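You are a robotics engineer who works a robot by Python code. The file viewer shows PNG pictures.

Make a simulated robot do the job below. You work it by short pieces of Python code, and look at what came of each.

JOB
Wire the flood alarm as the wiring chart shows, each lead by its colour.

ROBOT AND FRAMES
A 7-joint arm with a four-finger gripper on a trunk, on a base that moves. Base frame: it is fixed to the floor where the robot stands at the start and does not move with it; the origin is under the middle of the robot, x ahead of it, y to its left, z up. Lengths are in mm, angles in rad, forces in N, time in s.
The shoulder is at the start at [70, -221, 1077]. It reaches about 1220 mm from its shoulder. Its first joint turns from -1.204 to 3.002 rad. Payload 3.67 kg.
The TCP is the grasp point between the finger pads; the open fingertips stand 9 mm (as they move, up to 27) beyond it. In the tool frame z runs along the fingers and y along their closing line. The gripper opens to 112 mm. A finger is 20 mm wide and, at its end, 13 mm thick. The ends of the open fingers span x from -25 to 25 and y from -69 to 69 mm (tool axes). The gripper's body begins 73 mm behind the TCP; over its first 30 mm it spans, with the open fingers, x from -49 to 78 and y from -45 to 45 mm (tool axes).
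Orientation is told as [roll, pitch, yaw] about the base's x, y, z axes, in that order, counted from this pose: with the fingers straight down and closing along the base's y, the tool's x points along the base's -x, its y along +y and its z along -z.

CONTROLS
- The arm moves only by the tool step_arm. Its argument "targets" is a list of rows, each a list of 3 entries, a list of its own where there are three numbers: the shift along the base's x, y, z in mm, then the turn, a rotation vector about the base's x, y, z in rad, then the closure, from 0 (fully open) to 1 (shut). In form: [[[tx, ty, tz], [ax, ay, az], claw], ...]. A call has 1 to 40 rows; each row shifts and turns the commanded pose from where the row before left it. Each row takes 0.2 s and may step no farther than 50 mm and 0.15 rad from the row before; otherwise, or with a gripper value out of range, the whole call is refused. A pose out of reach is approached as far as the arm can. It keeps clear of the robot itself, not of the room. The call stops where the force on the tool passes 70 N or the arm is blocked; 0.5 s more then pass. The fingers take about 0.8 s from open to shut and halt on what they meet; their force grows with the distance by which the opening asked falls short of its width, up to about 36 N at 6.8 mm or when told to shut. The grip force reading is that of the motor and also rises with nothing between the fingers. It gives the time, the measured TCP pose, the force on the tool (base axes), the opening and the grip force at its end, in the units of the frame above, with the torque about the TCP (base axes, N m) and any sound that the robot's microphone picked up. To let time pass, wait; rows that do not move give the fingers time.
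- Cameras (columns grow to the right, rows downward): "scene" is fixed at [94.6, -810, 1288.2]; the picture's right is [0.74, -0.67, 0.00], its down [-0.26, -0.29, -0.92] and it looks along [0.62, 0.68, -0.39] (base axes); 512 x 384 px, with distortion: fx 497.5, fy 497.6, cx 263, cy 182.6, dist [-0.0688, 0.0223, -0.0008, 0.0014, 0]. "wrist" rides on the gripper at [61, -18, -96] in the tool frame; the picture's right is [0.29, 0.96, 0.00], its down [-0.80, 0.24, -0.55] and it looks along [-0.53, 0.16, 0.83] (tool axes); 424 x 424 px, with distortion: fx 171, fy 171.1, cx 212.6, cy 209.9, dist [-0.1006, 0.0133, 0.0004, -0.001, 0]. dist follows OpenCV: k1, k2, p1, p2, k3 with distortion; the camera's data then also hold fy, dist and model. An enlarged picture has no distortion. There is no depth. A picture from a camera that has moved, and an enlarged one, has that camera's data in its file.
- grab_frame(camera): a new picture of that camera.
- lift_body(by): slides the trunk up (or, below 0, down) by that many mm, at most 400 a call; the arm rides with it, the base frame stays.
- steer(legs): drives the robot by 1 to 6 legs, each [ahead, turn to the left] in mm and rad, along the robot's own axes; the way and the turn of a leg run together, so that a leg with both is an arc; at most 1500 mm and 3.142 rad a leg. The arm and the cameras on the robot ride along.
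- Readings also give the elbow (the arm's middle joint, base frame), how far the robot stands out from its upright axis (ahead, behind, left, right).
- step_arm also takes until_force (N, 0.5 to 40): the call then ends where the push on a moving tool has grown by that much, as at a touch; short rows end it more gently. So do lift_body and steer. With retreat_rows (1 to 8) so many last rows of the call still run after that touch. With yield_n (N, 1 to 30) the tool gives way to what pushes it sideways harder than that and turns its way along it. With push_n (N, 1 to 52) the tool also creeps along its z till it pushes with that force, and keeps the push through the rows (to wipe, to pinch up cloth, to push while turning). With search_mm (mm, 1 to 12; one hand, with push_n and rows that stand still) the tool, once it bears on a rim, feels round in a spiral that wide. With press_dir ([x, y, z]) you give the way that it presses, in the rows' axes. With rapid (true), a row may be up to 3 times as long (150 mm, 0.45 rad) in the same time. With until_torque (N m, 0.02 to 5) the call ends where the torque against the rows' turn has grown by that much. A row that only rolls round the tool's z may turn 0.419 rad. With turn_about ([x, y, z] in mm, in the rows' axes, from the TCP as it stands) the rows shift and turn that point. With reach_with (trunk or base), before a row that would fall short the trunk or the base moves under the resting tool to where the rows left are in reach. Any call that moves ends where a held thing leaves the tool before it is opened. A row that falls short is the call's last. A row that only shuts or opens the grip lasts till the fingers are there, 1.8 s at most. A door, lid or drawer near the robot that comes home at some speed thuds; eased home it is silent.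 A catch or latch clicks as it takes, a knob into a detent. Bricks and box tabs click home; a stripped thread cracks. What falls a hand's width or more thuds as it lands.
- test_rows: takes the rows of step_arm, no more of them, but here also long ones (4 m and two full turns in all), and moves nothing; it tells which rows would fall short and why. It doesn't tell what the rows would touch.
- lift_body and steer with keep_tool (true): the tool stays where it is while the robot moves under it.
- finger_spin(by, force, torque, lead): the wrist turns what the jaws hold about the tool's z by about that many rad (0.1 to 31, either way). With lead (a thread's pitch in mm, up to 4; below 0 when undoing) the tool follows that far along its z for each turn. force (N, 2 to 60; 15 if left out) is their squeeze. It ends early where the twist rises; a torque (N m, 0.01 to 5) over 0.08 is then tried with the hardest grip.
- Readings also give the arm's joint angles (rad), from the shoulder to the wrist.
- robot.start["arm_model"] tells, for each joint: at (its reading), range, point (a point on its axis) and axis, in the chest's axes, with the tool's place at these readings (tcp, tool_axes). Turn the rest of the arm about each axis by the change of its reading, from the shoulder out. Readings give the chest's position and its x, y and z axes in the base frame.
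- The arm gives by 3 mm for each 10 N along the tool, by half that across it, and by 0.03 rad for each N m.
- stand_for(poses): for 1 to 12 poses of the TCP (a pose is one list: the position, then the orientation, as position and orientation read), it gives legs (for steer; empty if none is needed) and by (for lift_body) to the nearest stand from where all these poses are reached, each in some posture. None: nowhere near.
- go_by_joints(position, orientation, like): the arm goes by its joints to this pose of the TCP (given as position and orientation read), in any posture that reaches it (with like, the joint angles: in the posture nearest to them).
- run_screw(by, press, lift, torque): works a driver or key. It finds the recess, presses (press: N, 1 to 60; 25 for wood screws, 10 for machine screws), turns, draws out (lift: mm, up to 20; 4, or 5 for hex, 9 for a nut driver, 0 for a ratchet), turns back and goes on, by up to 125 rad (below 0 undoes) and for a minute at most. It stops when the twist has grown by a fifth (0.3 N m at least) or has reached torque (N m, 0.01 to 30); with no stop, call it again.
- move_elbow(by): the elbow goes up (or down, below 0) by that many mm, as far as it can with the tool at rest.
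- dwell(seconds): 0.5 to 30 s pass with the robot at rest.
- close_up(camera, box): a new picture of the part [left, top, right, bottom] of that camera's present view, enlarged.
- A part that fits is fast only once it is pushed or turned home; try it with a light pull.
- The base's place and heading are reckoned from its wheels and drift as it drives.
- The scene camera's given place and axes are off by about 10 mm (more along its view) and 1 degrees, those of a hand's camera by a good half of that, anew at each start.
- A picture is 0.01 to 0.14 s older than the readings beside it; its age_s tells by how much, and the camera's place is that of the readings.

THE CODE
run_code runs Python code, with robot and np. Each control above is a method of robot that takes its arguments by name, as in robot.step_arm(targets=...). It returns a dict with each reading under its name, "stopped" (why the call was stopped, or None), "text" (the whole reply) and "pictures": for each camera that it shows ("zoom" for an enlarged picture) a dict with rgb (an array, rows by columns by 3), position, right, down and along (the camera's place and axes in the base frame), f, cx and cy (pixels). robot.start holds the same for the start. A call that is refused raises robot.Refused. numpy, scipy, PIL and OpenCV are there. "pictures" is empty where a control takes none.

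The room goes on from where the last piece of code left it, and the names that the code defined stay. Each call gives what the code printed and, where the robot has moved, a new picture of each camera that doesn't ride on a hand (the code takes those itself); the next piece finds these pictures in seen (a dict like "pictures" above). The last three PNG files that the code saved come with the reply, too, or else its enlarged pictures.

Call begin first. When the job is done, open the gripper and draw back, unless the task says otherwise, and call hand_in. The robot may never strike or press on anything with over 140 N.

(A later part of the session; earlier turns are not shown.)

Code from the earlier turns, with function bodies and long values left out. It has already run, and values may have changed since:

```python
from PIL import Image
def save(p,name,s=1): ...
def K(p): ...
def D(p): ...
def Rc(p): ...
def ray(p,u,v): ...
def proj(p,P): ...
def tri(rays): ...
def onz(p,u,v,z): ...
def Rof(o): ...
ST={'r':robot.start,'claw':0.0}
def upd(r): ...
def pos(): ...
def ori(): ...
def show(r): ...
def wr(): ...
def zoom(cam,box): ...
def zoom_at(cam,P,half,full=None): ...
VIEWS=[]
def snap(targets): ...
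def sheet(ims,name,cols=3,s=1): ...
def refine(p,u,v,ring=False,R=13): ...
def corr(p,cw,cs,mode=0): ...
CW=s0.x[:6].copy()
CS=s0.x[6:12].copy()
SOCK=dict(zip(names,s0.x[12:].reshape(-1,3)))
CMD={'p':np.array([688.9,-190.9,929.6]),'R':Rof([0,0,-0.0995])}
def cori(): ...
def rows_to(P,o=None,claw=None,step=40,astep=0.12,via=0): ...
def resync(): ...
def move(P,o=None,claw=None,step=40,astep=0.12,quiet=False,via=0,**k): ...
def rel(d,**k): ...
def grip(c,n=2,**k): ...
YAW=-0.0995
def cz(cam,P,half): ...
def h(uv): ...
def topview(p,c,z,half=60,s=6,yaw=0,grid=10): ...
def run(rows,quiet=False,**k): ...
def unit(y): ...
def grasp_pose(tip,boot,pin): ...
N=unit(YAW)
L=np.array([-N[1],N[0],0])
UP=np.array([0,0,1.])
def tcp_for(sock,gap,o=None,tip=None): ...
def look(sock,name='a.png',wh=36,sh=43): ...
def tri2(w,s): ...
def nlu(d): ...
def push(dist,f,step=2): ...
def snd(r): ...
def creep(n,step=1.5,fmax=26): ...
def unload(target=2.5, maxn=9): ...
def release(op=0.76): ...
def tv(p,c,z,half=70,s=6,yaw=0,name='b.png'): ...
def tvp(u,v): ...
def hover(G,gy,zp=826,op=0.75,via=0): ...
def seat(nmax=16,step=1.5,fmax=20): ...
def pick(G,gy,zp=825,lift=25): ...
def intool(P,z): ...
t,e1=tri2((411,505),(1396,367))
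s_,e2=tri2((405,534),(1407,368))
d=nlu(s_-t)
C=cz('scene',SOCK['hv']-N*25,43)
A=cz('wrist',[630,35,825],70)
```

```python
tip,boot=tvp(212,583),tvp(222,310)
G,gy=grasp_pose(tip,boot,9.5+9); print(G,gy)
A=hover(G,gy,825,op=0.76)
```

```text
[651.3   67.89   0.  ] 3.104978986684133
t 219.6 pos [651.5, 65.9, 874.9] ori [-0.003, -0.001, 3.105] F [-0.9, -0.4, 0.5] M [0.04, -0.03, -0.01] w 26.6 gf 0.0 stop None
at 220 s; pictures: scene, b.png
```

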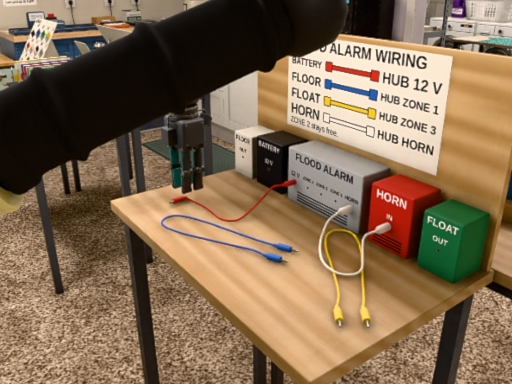

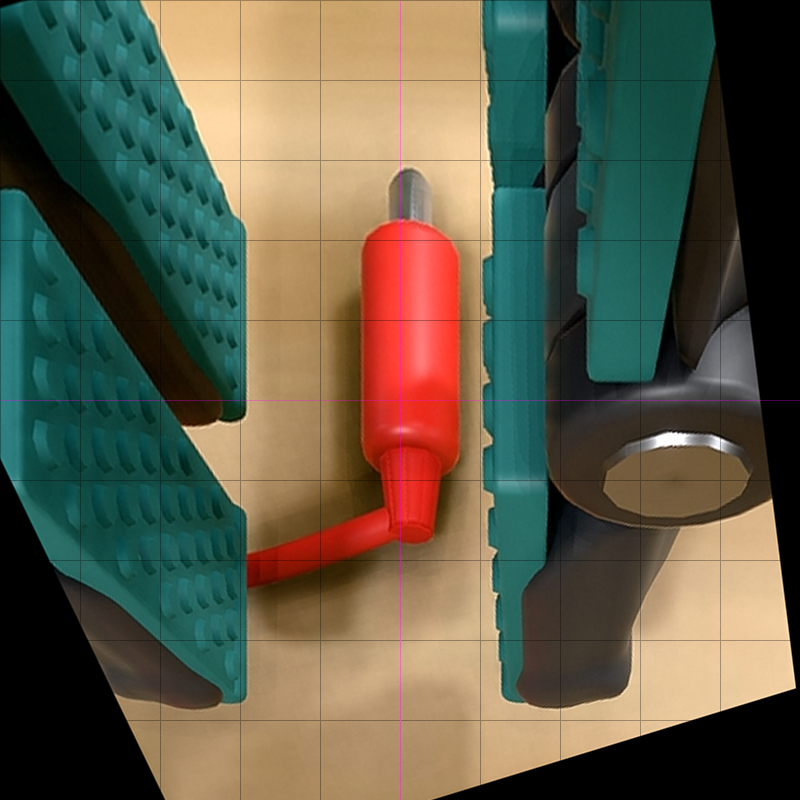

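```python
G,gy=grasp_pose(tvp(410,168),tvp(411,535),9.5+9.3); print(G,gy)
z0=pick(G,gy,lift=12)
if z0 and 10<ST['r']['grip_width']<14:
    move([655,75,CMD['p'][2]],[0,0,1.55],step=10,astep=0.08)
    upd(robot.dwell(seconds=0.5))
    A=cz('wrist',CMD['p']+unit(1.55)*15-UP*24,60); C=cz('scene',CMD['p']-UP*20,43); sheet([A,C],'b.png',2,1.6)
```

```text
[651.21  68.68   0.  ] 3.1077037755810646
t 223.2 pos [651.1, 69.6, 847.2] ori [0.001, 0.005, 3.105] F [-0.4, 0.1, 0.3] M [-0.01, 0.0, 0.01] w 24.0 gf 0.1 stop stopped in row 8: the force on the tool changed by as much as was asked; the commanded pose now lies on the row's line, as far along as the tool got
touch z 847.2
t 225.5 pos [651.1, 70.2, 848.4] ori [0.001, 0.005, 3.105] F [1.3, -0.4, 0.0] M [-0.02, 0.0, -0.05] w 12.6 gf 35.5 stop None
t 226.4 pos [651.8, 68.4, 859.4] ori [0.001, 0.005, 3.105] F [0.3, -0.3, -0.5] M [-0.02, -0.02, -0.04] w 12.6 gf 35.6 stop None
t 231.3 pos [656.3, 76.2, 861.2] ori [-0.001, -0.003, 1.556] F [0.5, 0.3, 0.2] M [0.01, -0.05, 0.01] w 12.2 gf 35.4 stop None
at 232 s; pictures: scene, a.png, b.png
```

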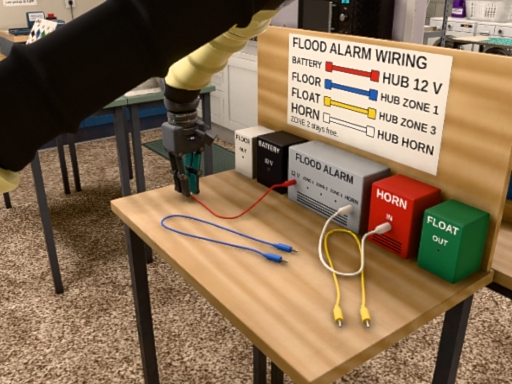

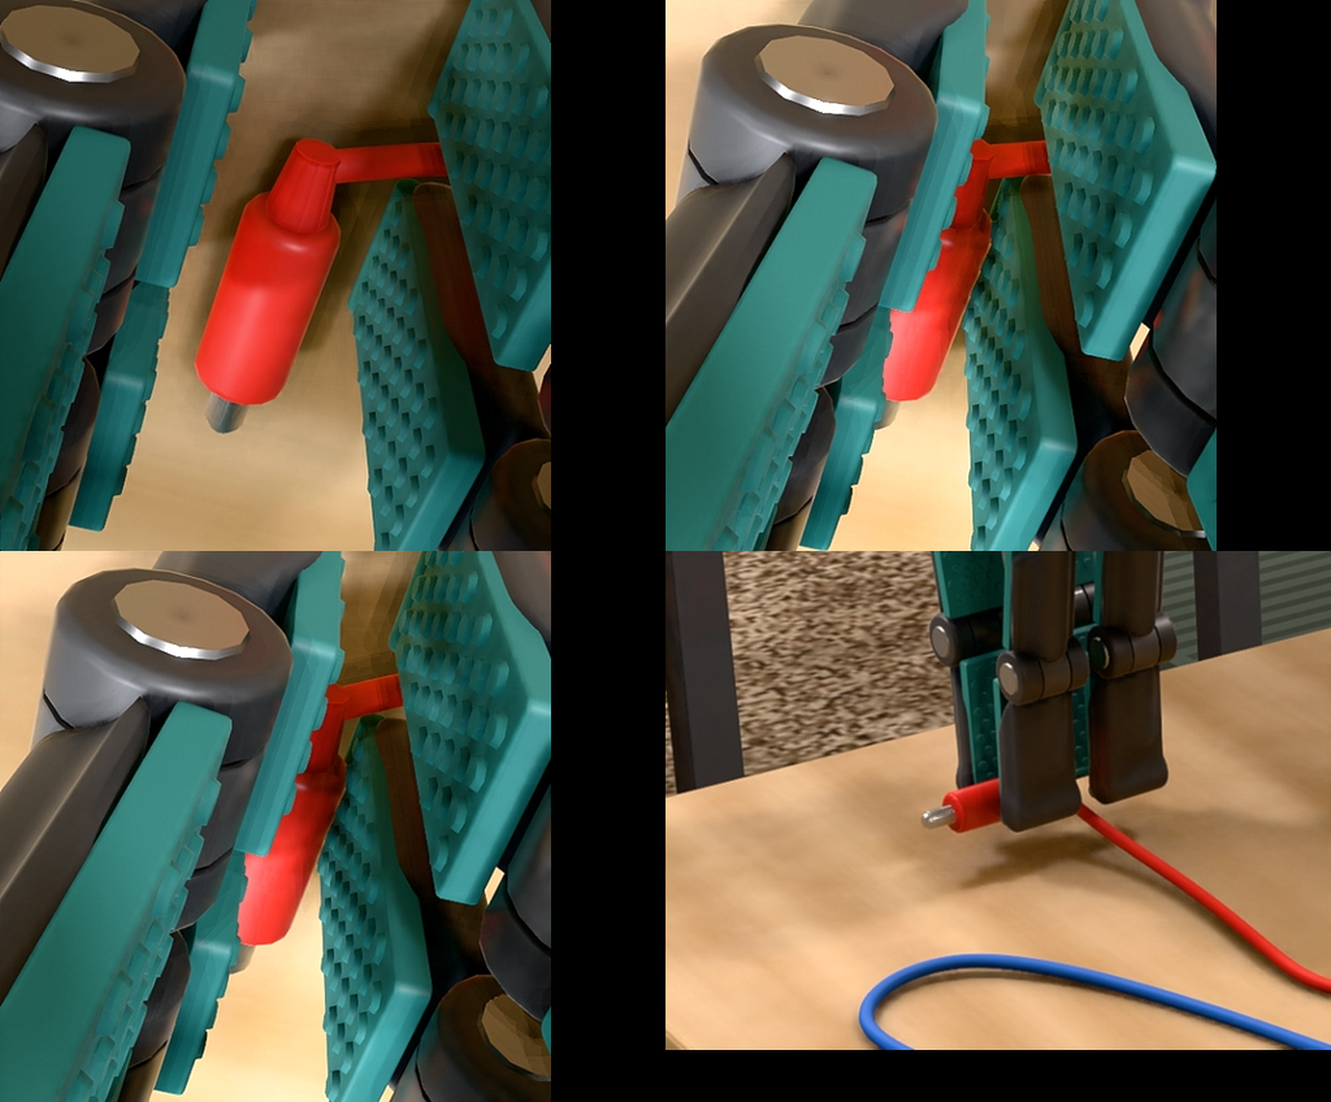

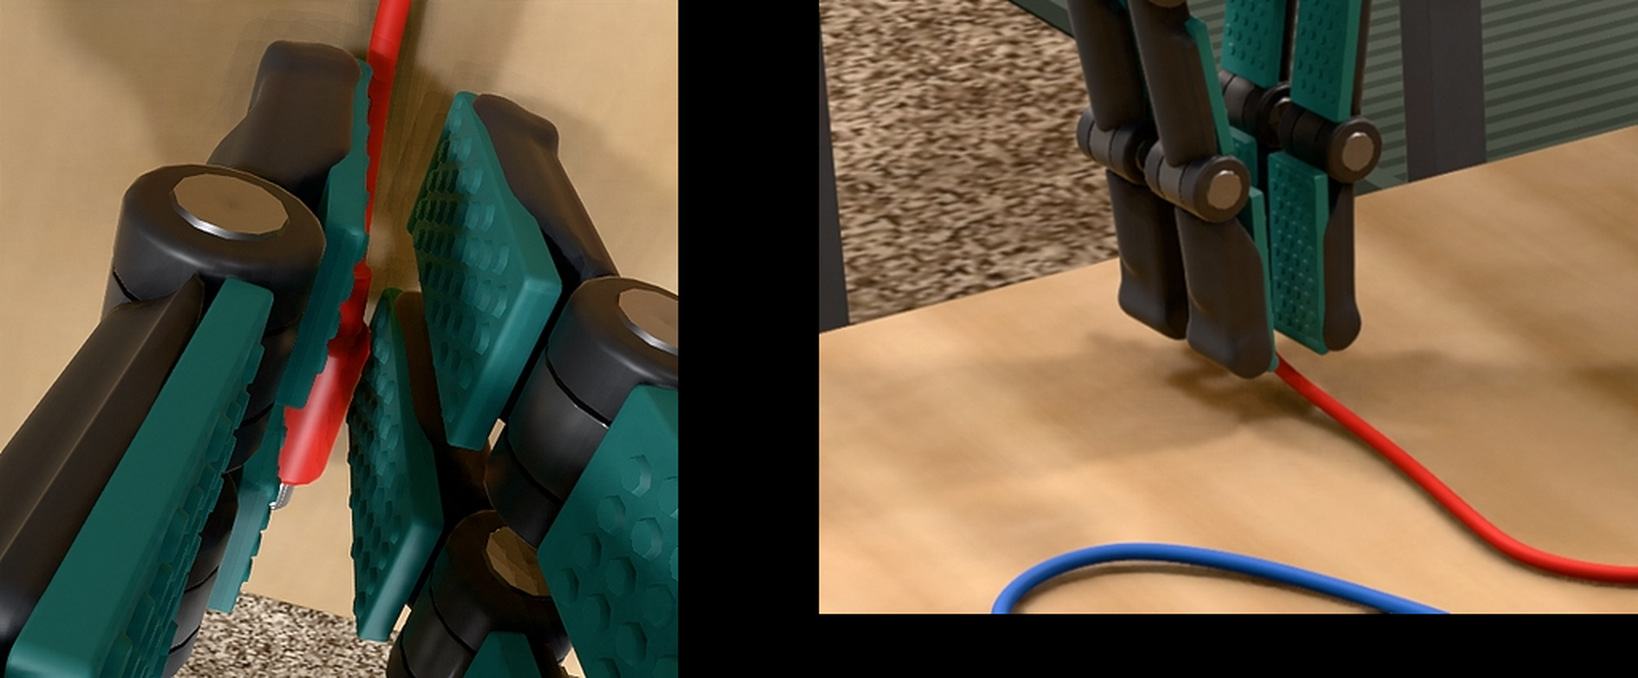

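```python
r=move([CMD['p'][0],CMD['p'][1],845],step=1.5,until_force=2.5); print(pos())
rel([0,0,0.8],quiet=True); grip(0.84,3)
rel(unit(1.55)*8,step=4)
Pp=CMD['p']+unit(1.55)*20; Pp[2]=825
A0=cz('wrist',Pp,42)
r=grip(1.0,3); z0=CMD['p'][2]; A1=cz('wrist',Pp,42)
rel([0,0,25],step=10); upd(robot.dwell(seconds=0.5))
A2=cz('wrist',Pp+UP*25,42); C2=cz('scene',Pp+UP*25,43)
sheet([A0,A1,A2,C2],'a.png',2,1.3); print(z0)
```

```text
t 234.3 pos [654.4, 77.1, 847.7] ori [0.003, -0.003, 1.556] F [-0.3, 1.2, 1.2] M [0.0, 0.05, -0.03] w 12.2 gf 36.3 stop stopped in row 10: the force on the tool changed by as much as was asked; the commanded pose now lies on the row's line, as far along as the tool got
[654.4  77.1 847.7]
t 236.0 pos [654.5, 76.6, 848.3] ori [0.003, -0.003, 1.556] F [-0.2, 1.2, 0.9] M [0.04, 0.01, 0.02] w 18.2 gf 0.0 stop None
t 236.9 pos [652.9, 84.8, 849.5] ori [0.003, -0.003, 1.556] F [0.3, 1.1, 0.1] M [-0.01, -0.03, 0.01] w 18.2 gf 0.1 stop None
t 237.9 pos [655.8, 84.7, 849.3] ori [0.003, -0.003, 1.556] F [0.5, 0.2, 0.4] M [0.01, 0.0, 0.0] w 12.3 gf 36.6 stop None
t 239.0 pos [654.9, 83.6, 875.2] ori [0.003, -0.003, 1.556] F [-0.3, 0.1, -0.9] M [-0.02, 0.0, 0.04] w 12.3 gf 35.3 stop None
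848.91031
at 240 s; pictures: scene, a.png
```

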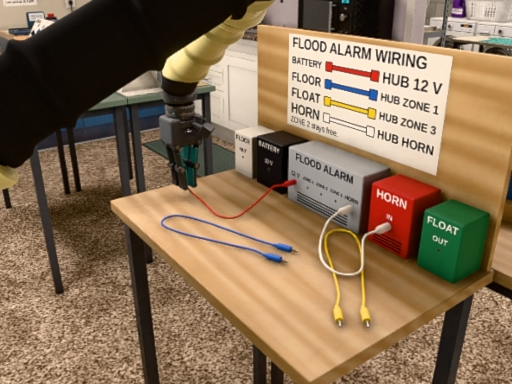

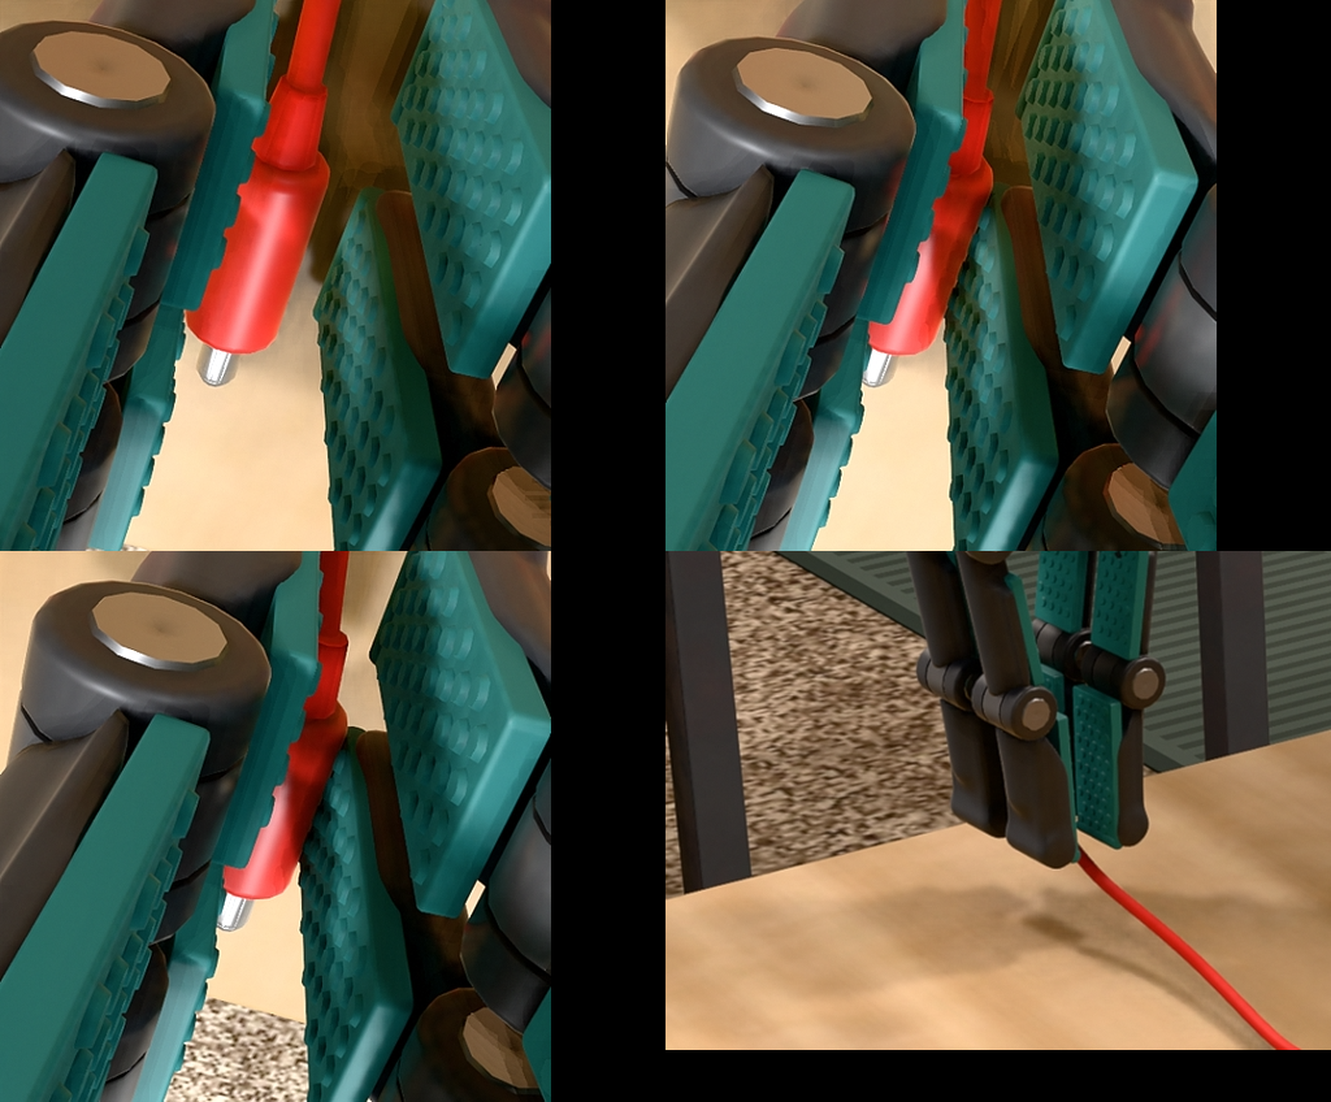

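```python
o,dv=ray(A2,232/1.3,(925-551.2)/1.3); print('wrist only',intool(o+dv*((A2['cmd'][2]-(z0-825))-o[2])/dv[2],A2))
TIP=np.array([-39,0,z0-824.5])
move([700,60,900],[0,0,0.6],step=15,astep=0.08,quiet=True)
move([740,10,895],[0,0,-0.5],step=15,astep=0.08,quiet=True); upd(robot.dwell(seconds=0.5))
T=CMD['p']+CMD['R']@TIP
A=cz('wrist',T,36); C=cz('scene',T,43)
im=np.zeros((424,936,3),np.uint8); im[:,:424]=A['rgb']; im[:384,424:]=C['rgb']; Image.fromarray(im).resize((1872,848),Image.LANCZOS).save('b.png'); Ab,Cb=A,C
move(tcp_for('bat',20),[0,0,YAW],step=15,astep=0.08); upd(robot.dwell(seconds=0.5))
A,C=look('bat')
```

```text
wrist only [-37.9   -0.21  24.02]
t 247.4 pos [770.8, -3.9, 892.9] ori [-0.001, 0.004, -0.1] F [0.1, 0.5, -0.8] M [0.01, 0.02, -0.01] w 12.3 gf 35.7 stop None
pred sock [387.68 521.48] [1412.74  372.66] tip [451.92 339.89] [1330.48  394.25]
at 248 s; pictures: scene, b.png, a.png
```

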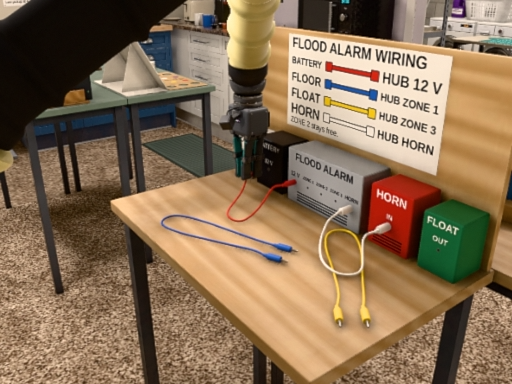

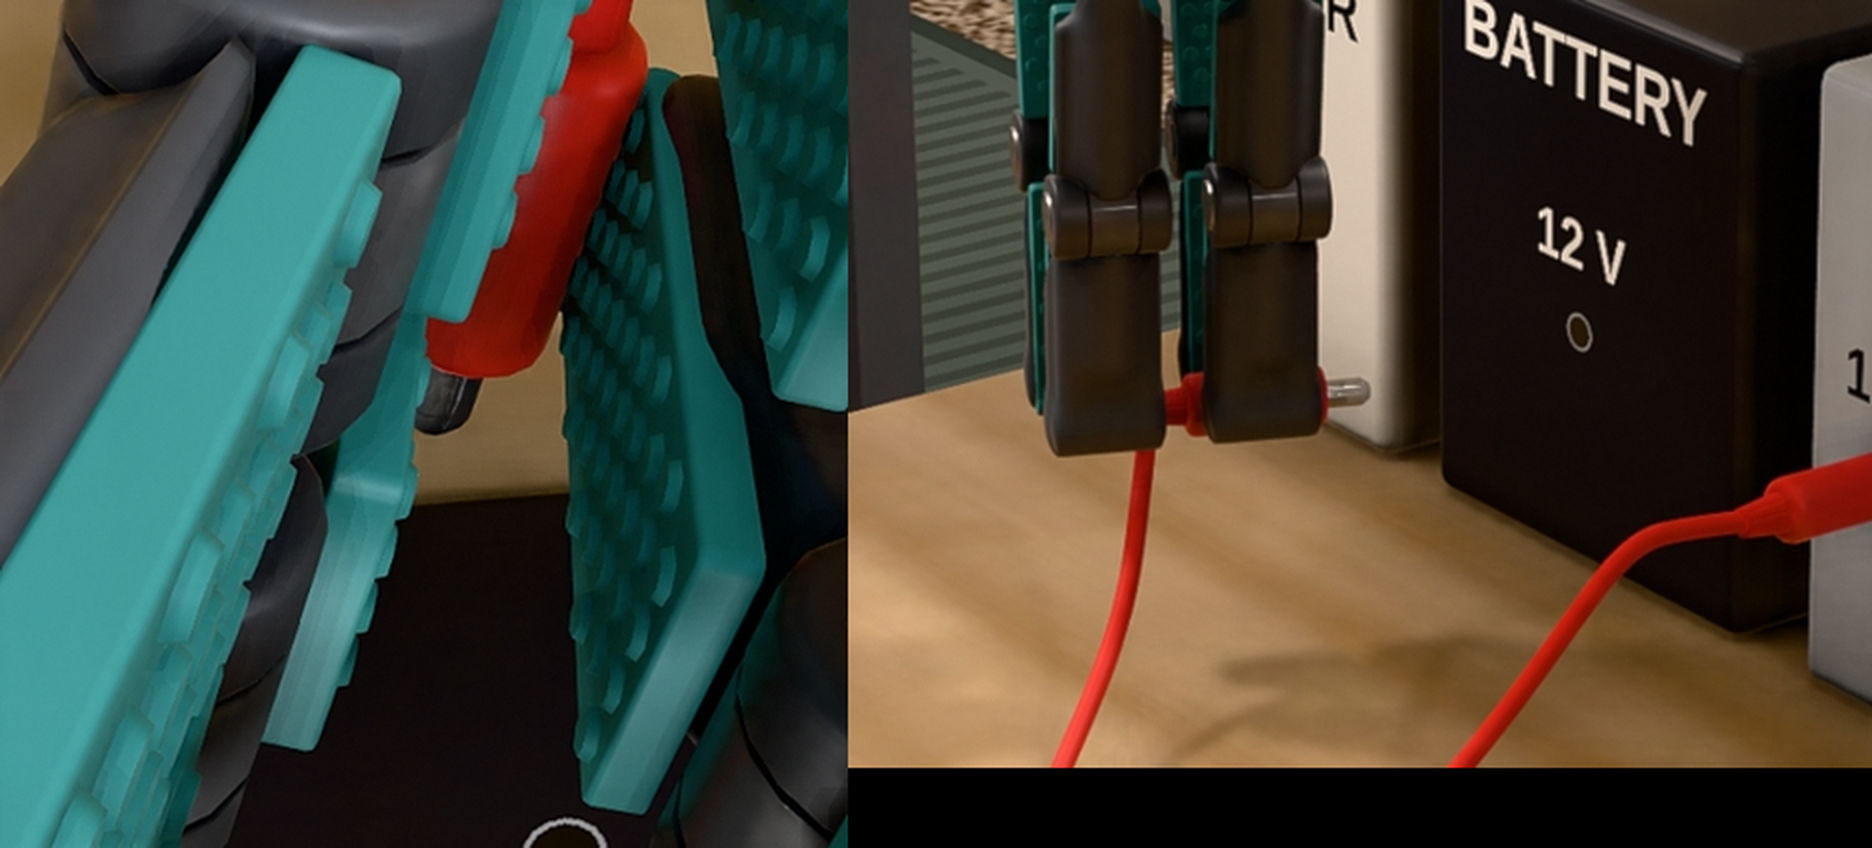

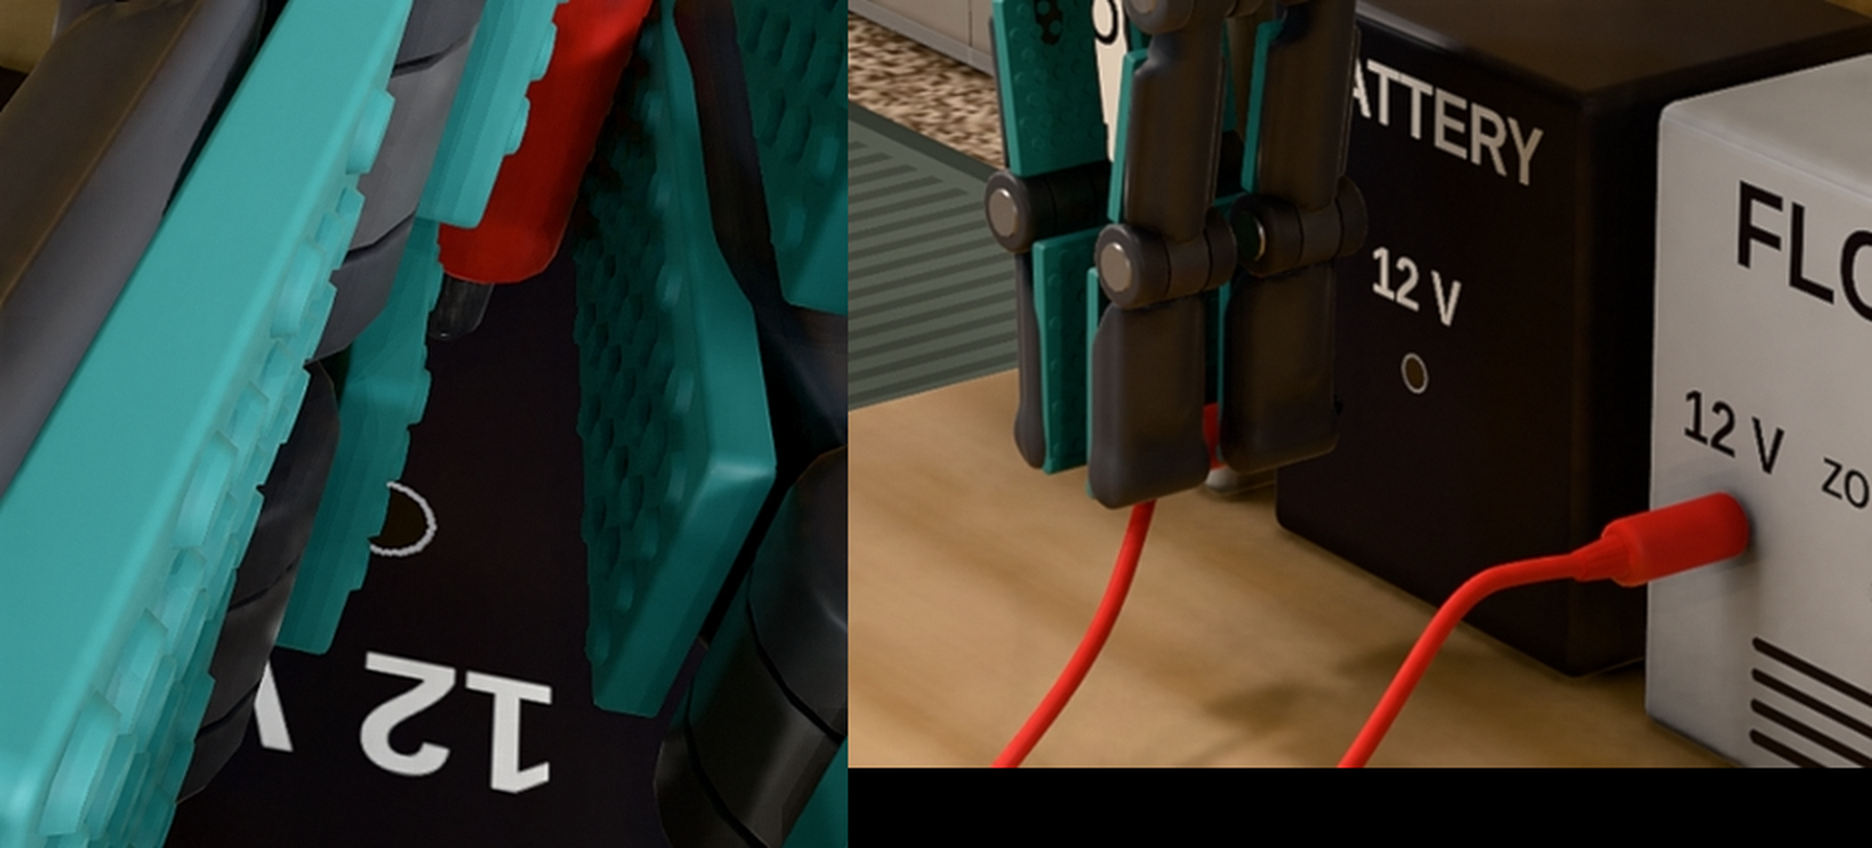

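```python
t,e=tri([ray(Ab,*h((438,421))),ray(Cb,*h((1369-848,389)))]); print('side view',intool(t,Ab),e)
t,e1=tri2((447,328),(1340,404)); s_,e2=tri2((394,519),(1414,373)); d=nlu(s_-t); print(d,e1,e2,nlu(s_-SOCK['bat']),intool(t,A))
rel(L*np.clip(d[1],-2,2)+UP*np.clip(d[2],-1.5,1.5)*0.7+N*(d[0]-4),step=8); upd(robot.dwell(seconds=0.5))
A,C=look('bat')
```

```text
side view [-40.09   0.47  25.42] [0.06, 0.06]
[18.95  0.83  1.85] [0.38, 0.38] [0.24, 0.24] [ 0.49  0.51 -0.53] [-40.77  -0.24  27.06]
t 248.7 pos [786.4, -5.8, 892.3] ori [-0.001, 0.004, -0.102] F [-0.2, 0.4, -0.1] M [0.02, 0.01, 0.0] w 12.3 gf 36.1 stop None
pred sock [403.64 533.79] [1412.74  372.66] tip [424.65 493.66] [1390.73  373.23]
at 249 s; pictures: scene, a.png
```

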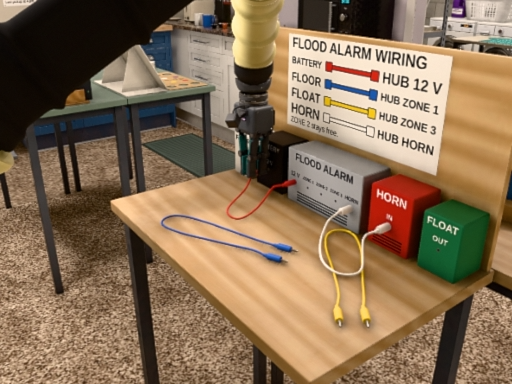

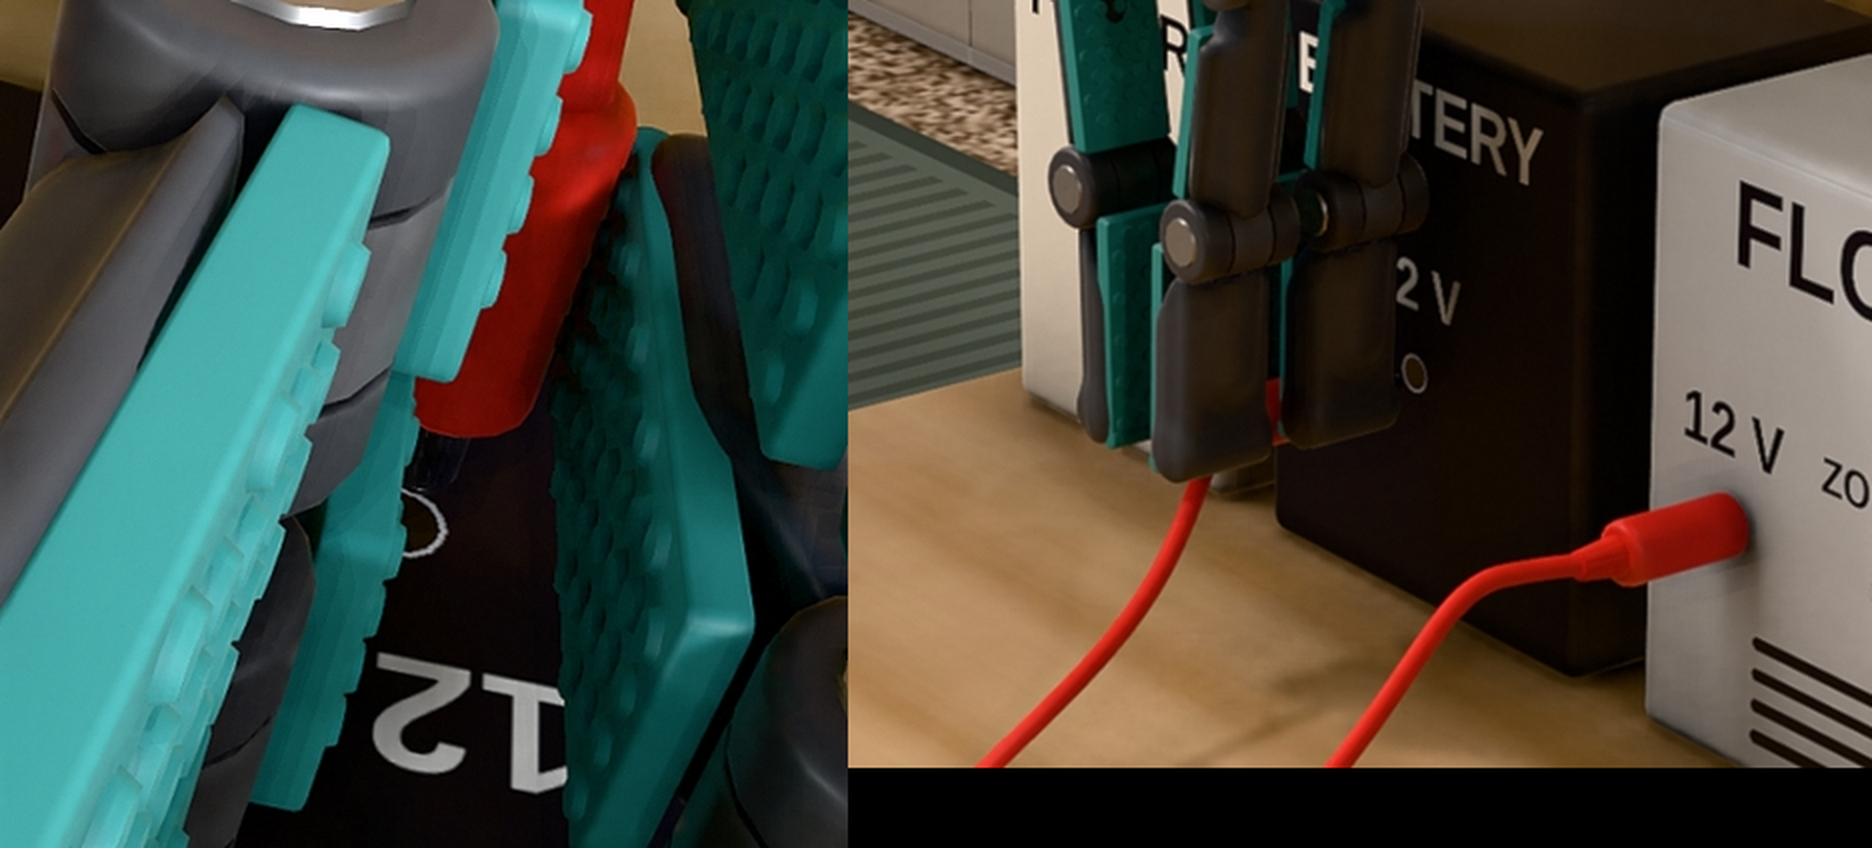

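```python
rel(L*-0.3,quiet=True)
P0=CMD['p'].copy()
heard=seat(17,fmax=15)
A,C=look('bat')
```

```text
0 cmd 1.5 went [0.56 0.43 0.13] F [-0.16 -0.42 -1.2 ] M [0.02, 0.0, -0.03] w 12.3 None []
1 cmd 3.0 went [ 3.06  1.59 -0.07] F [-0.29 -0.13 -0.2 ] M [0.0, 0.0, 0.02] w 12.3 None []
2 cmd 4.5 went [4.53 0.93 0.63] F [-1.13 -0.72  1.1 ] M [-0.02, -0.06, -0.04] w 12.3 None []
3 cmd 6.0 went [5.27 0.6  0.33] F [-3.03  0.2   2.6 ] M [-0.04, -0.04, -0.01] w 12.3 None []
4 cmd 7.5 went [6.49 0.52 0.23] F [-3.56  0.45  1.5 ] M [0.01, 0.05, -0.01] w 12.3 None []
5 cmd 9.0 went [ 7.02 -0.83  1.63] F [-6.03 -1.    1.  ] M [0.01, 0.1, -0.03] w 12.3 None []
6 cmd 10.5 went [7.79 0.55 2.33] F [-7.84 -0.98  2.5 ] M [-0.03, 0.08, -0.08] w 12.3 None []
7 cmd 12.0 went [8.19 0.59 2.33] F [-8.89 -1.59  3.  ] M [-0.02, 0.12, -0.05] w 12.3 None []
8 cmd 13.5 went [8.84 0.06 2.03] F [-11.48  -2.75   3.6 ] M [-0.1, 0.18, -0.1] w 12.3 None []
9 cmd 15.0 went [11.84  0.25  0.83] F [-8.38 -3.65  2.6 ] M [-0.06, 0.09, -0.12] w 12.3 None ['heard: snap']
10 cmd 16.5 went [13.58  0.93  1.53] F [-8.86 -3.9   2.7 ] M [-0.09, 0.11, -0.13] w 12.3 None []
11 cmd 18.0 went [13.99  0.87  1.63] F [-12.58  -4.87   3.2 ] M [-0.07, 0.19, -0.12] w 12.3 None []
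12 cmd 19.5 went [13.99  0.87  1.63] F [-17.5   -4.86   4.8 ] M [-0.09, 0.25, -0.18] w 12.3 None []
pred sock [379.97 562.37] [1412.74  372.66] tip [326.95 714.48] [1471.09  352.85]
at 261 s; pictures: scene, a.png
```

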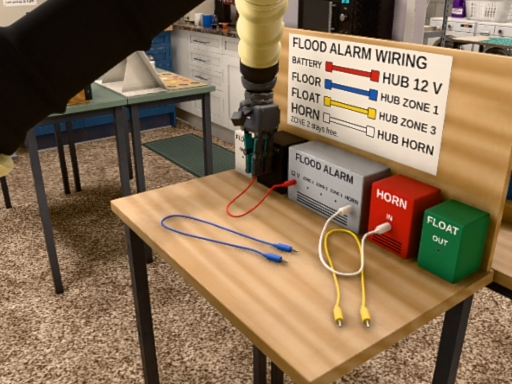

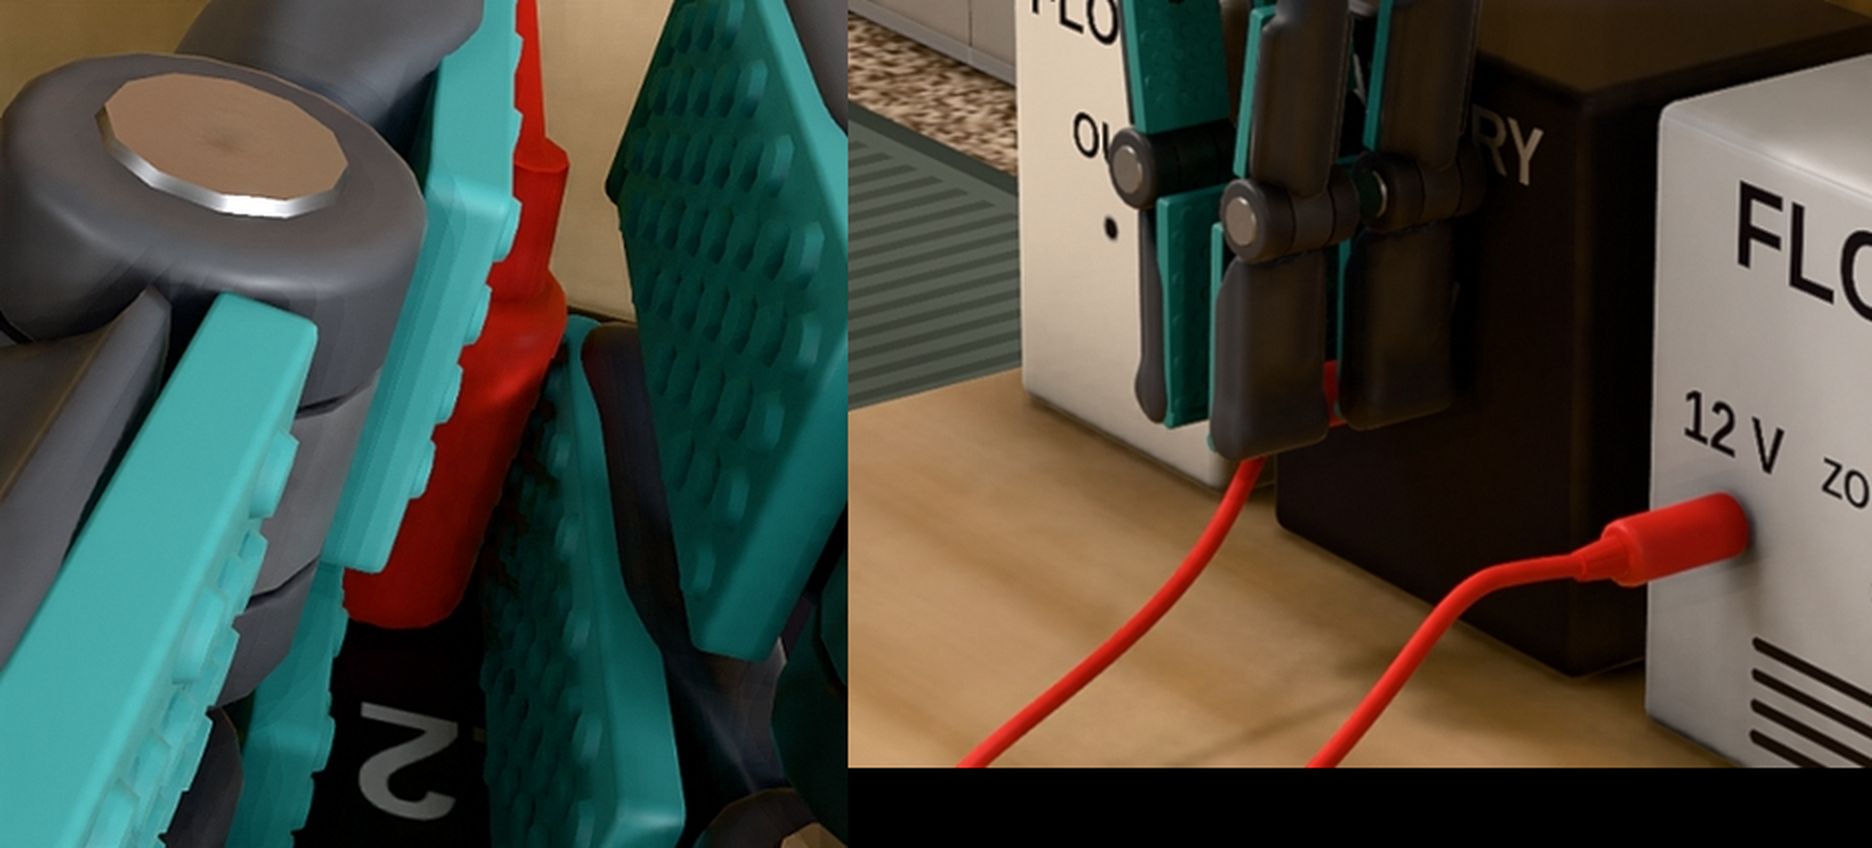

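```python
unload(); release(0.78)
move([660,-150,950],[0,0,-0.7],quiet=True)
C=cz('scene',(SOCK['hv']+SOCK['bat'])/2-N*25,43); save(C,'a.png',1.6)
G,gy=grasp_pose((663.1,-266.9),(647.3,-219.7),14); print(G,gy)
A=hover(G,gy,825,op=0.76); print(ST['r']['joint angles'])
```

```text
back cmd 17.0 went [13.89  0.86  1.53] F [-12.16  -6.04   3.7 ] []
  back cmd 14.5 went [13.79  0.85  1.33] F [-2.83 -3.9   1.5 ] []
  back cmd 13.2 went [13.69  0.84  1.23] F [ 0.22 -4.2   2.8 ] []
  back cmd 12.5 went [13.69  0.84  1.23] F [ 0.31 -3.08  2.4 ] []
  back cmd 11.9 went [13.59  0.83  1.13] F [ 3.52 -3.07  1.8 ] []
t 267.3 pos [798.2, -5.9, 894.1] ori [-0.003, -0.003, -0.104] F [-0.2, -0.1, -1.0] M [0.0, -0.02, -0.01] w 25.0 gf 0.1 stop None
t 269.1 pos [795.0, -4.6, 930.1] ori [-0.003, -0.003, -0.104] F [0.0, 0.0, 0.5] M [0.0, -0.01, 0.03] w 25.0 gf 0.0 stop None
t 269.9 pos [755.3, -2.0, 950.2] ori [-0.003, -0.004, -0.104] F [-0.7, -0.3, 1.2] M [0.02, 0.0, 0.0] w 25.0 gf 0.1 stop None
[ 649.13 -225.18    0.  ] -1.247775125051597
t 274.5 pos [650.2, -225.3, 875.0] ori [-0.001, 0.009, -1.245] F [-0.3, 0.8, 0.5] M [0.01, 0.0, 0.02] w 26.9 gf 0.1 stop None
[2.524, 0.361, 0.255, 2.054, -0.75, -0.663, 1.887]
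at 275 s; pictures: scene, a.png, b.png
```

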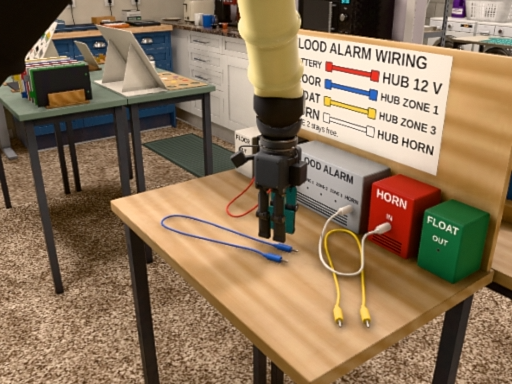

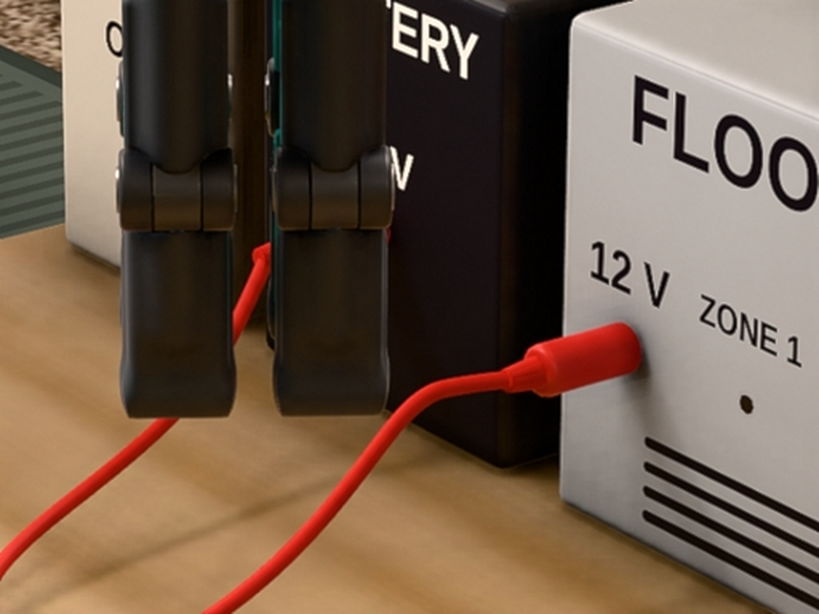

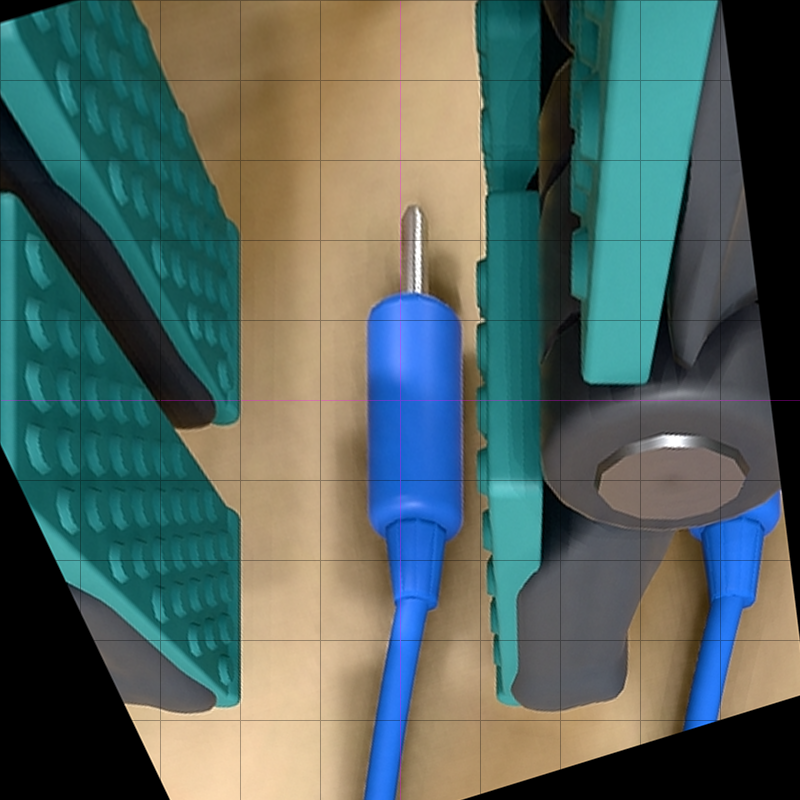

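```python
CTM=np.array([59.7,-18.1,-96.5])
RCT=np.mean([Rof(f['ori']).T@Rc(f) for f,zs in VIEWS],axis=0); u_,_,v_=np.linalg.svd(RCT); RCT=u_@v_
def toolrel(z):
    """the same picture with the camera's place taken from the commanded pose"""
    q=dict(z); q['position']=z['cmd']+z['cmdR']@CTM; R=z['cmdR']@RCT; q['right'],q['down'],q['along']=R.T
    return corr(q,CW,CS)
def hover(G,gy,zp=825,op=0.76,via=0):
    move([G[0],G[1],max(CMD['p'][2],890)],[0,0,gy],claw=op,via=via,quiet=True)
    move([G[0],G[1],875],step=15); upd(robot.dwell(seconds=0.5))
    A=toolrel(cz('wrist',G+unit(gy)*15+UP*zp,50)); tv(A,CMD['p']+unit(gy)*20,zp,50,8,gy); return A
tipw,bootw=tvp(414,205),tvp(416,603)
At=toolrel(A); print([intool(onz(At,*proj(A,P),825),A) for P in (tipw,bootw)])
G,gy=grasp_pose(onz(At,*proj(A,tipw),825),onz(At,*proj(A,bootw),825),14.5); print(G,gy)
z0=pick(G,gy)
```

```text
[array([-46.01,  -2.49,  49.79]), array([ 3.7 , -2.59, 50.02])]
[ 647.39 -227.25    0.  ] -1.2444834305943897
t 278.0 pos [646.6, -226.9, 847.7] ori [-0.002, -0.002, -1.244] F [-0.6, 0.8, 1.0] M [0.02, 0.02, 0.03] w 23.3 gf 0.0 stop stopped in row 8: the force on the tool changed by as much as was asked; the commanded pose now lies on the row's line, as far along as the tool got
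touch z 847.7
t 280.1 pos [648.0, -226.9, 847.8] ori [-0.002, -0.002, -1.244] F [-0.6, 0.5, -0.3] M [-0.02, -0.01, -0.03] w 11.7 gf 35.7 stop None
t 281.1 pos [647.7, -225.9, 873.6] ori [-0.002, -0.002, -1.244] F [0.5, 0.2, -0.2] M [-0.01, -0.03, -0.02] w 11.7 gf 35.6 stop None
at 282 s; pictures: scene, a.png
```

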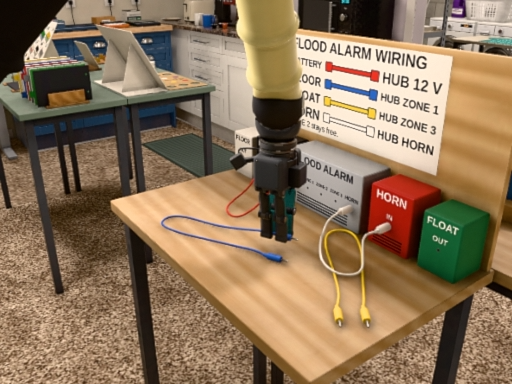

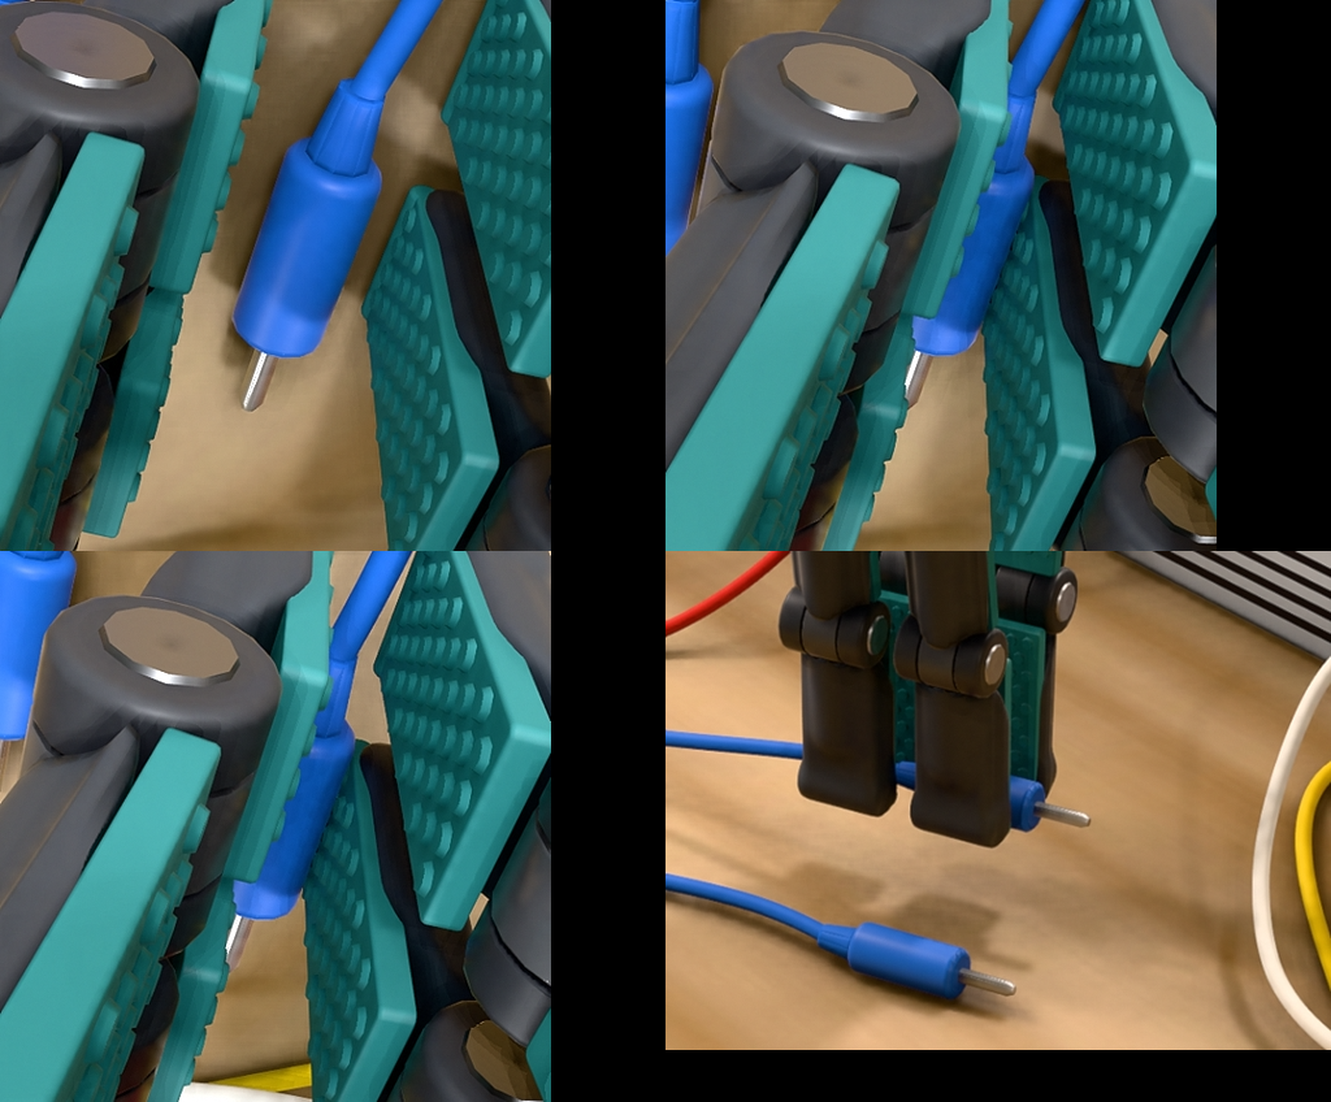

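```python
A0,A1,A2,C2=ST['pick']
t,e=tri([ray(A2,229/1.3,(968-551.2)/1.3),ray(C2,(1089-665.6)/1.3,(821-551.2)/1.3)]); print(intool(t,A2),e,z0)
TIP=np.array([-44.5,0,z0-824.0])
move([650,-170,950],[0,0,-1.0],step=15,astep=0.08,quiet=True)
move([670,-30,985],[0,0,-0.4],step=15,astep=0.08,quiet=True)
S1=zoom('scene',[130,130,330,280])
move([720,100,960],[0,0,YAW],step=15,astep=0.08,quiet=True)
S2=zoom('scene',[130,130,330,280])
move(tcp_for('floor',18),[0,0,YAW],step=15,astep=0.08); upd(robot.dwell(seconds=0.5))
S3=zoom('scene',[130,130,330,280])
sheet([S1,S2,S3],'b.png',3,1.2)
A,C=look('floor')
```

```text
[-43.18   0.2   23.16] [0.02, 0.02] 848.1066000000001
t 290.4 pos [779.1, 100.7, 891.0] ori [0.002, -0.006, -0.095] F [0.6, -0.2, -0.1] M [0.02, -0.01, 0.01] w 11.7 gf 35.8 stop None
pred sock [387.7  525.88] [1410.29  373.38] tip [444.94 370.  ] [1339.29  390.7 ]
at 291 s; pictures: scene, b.png, a.png
```

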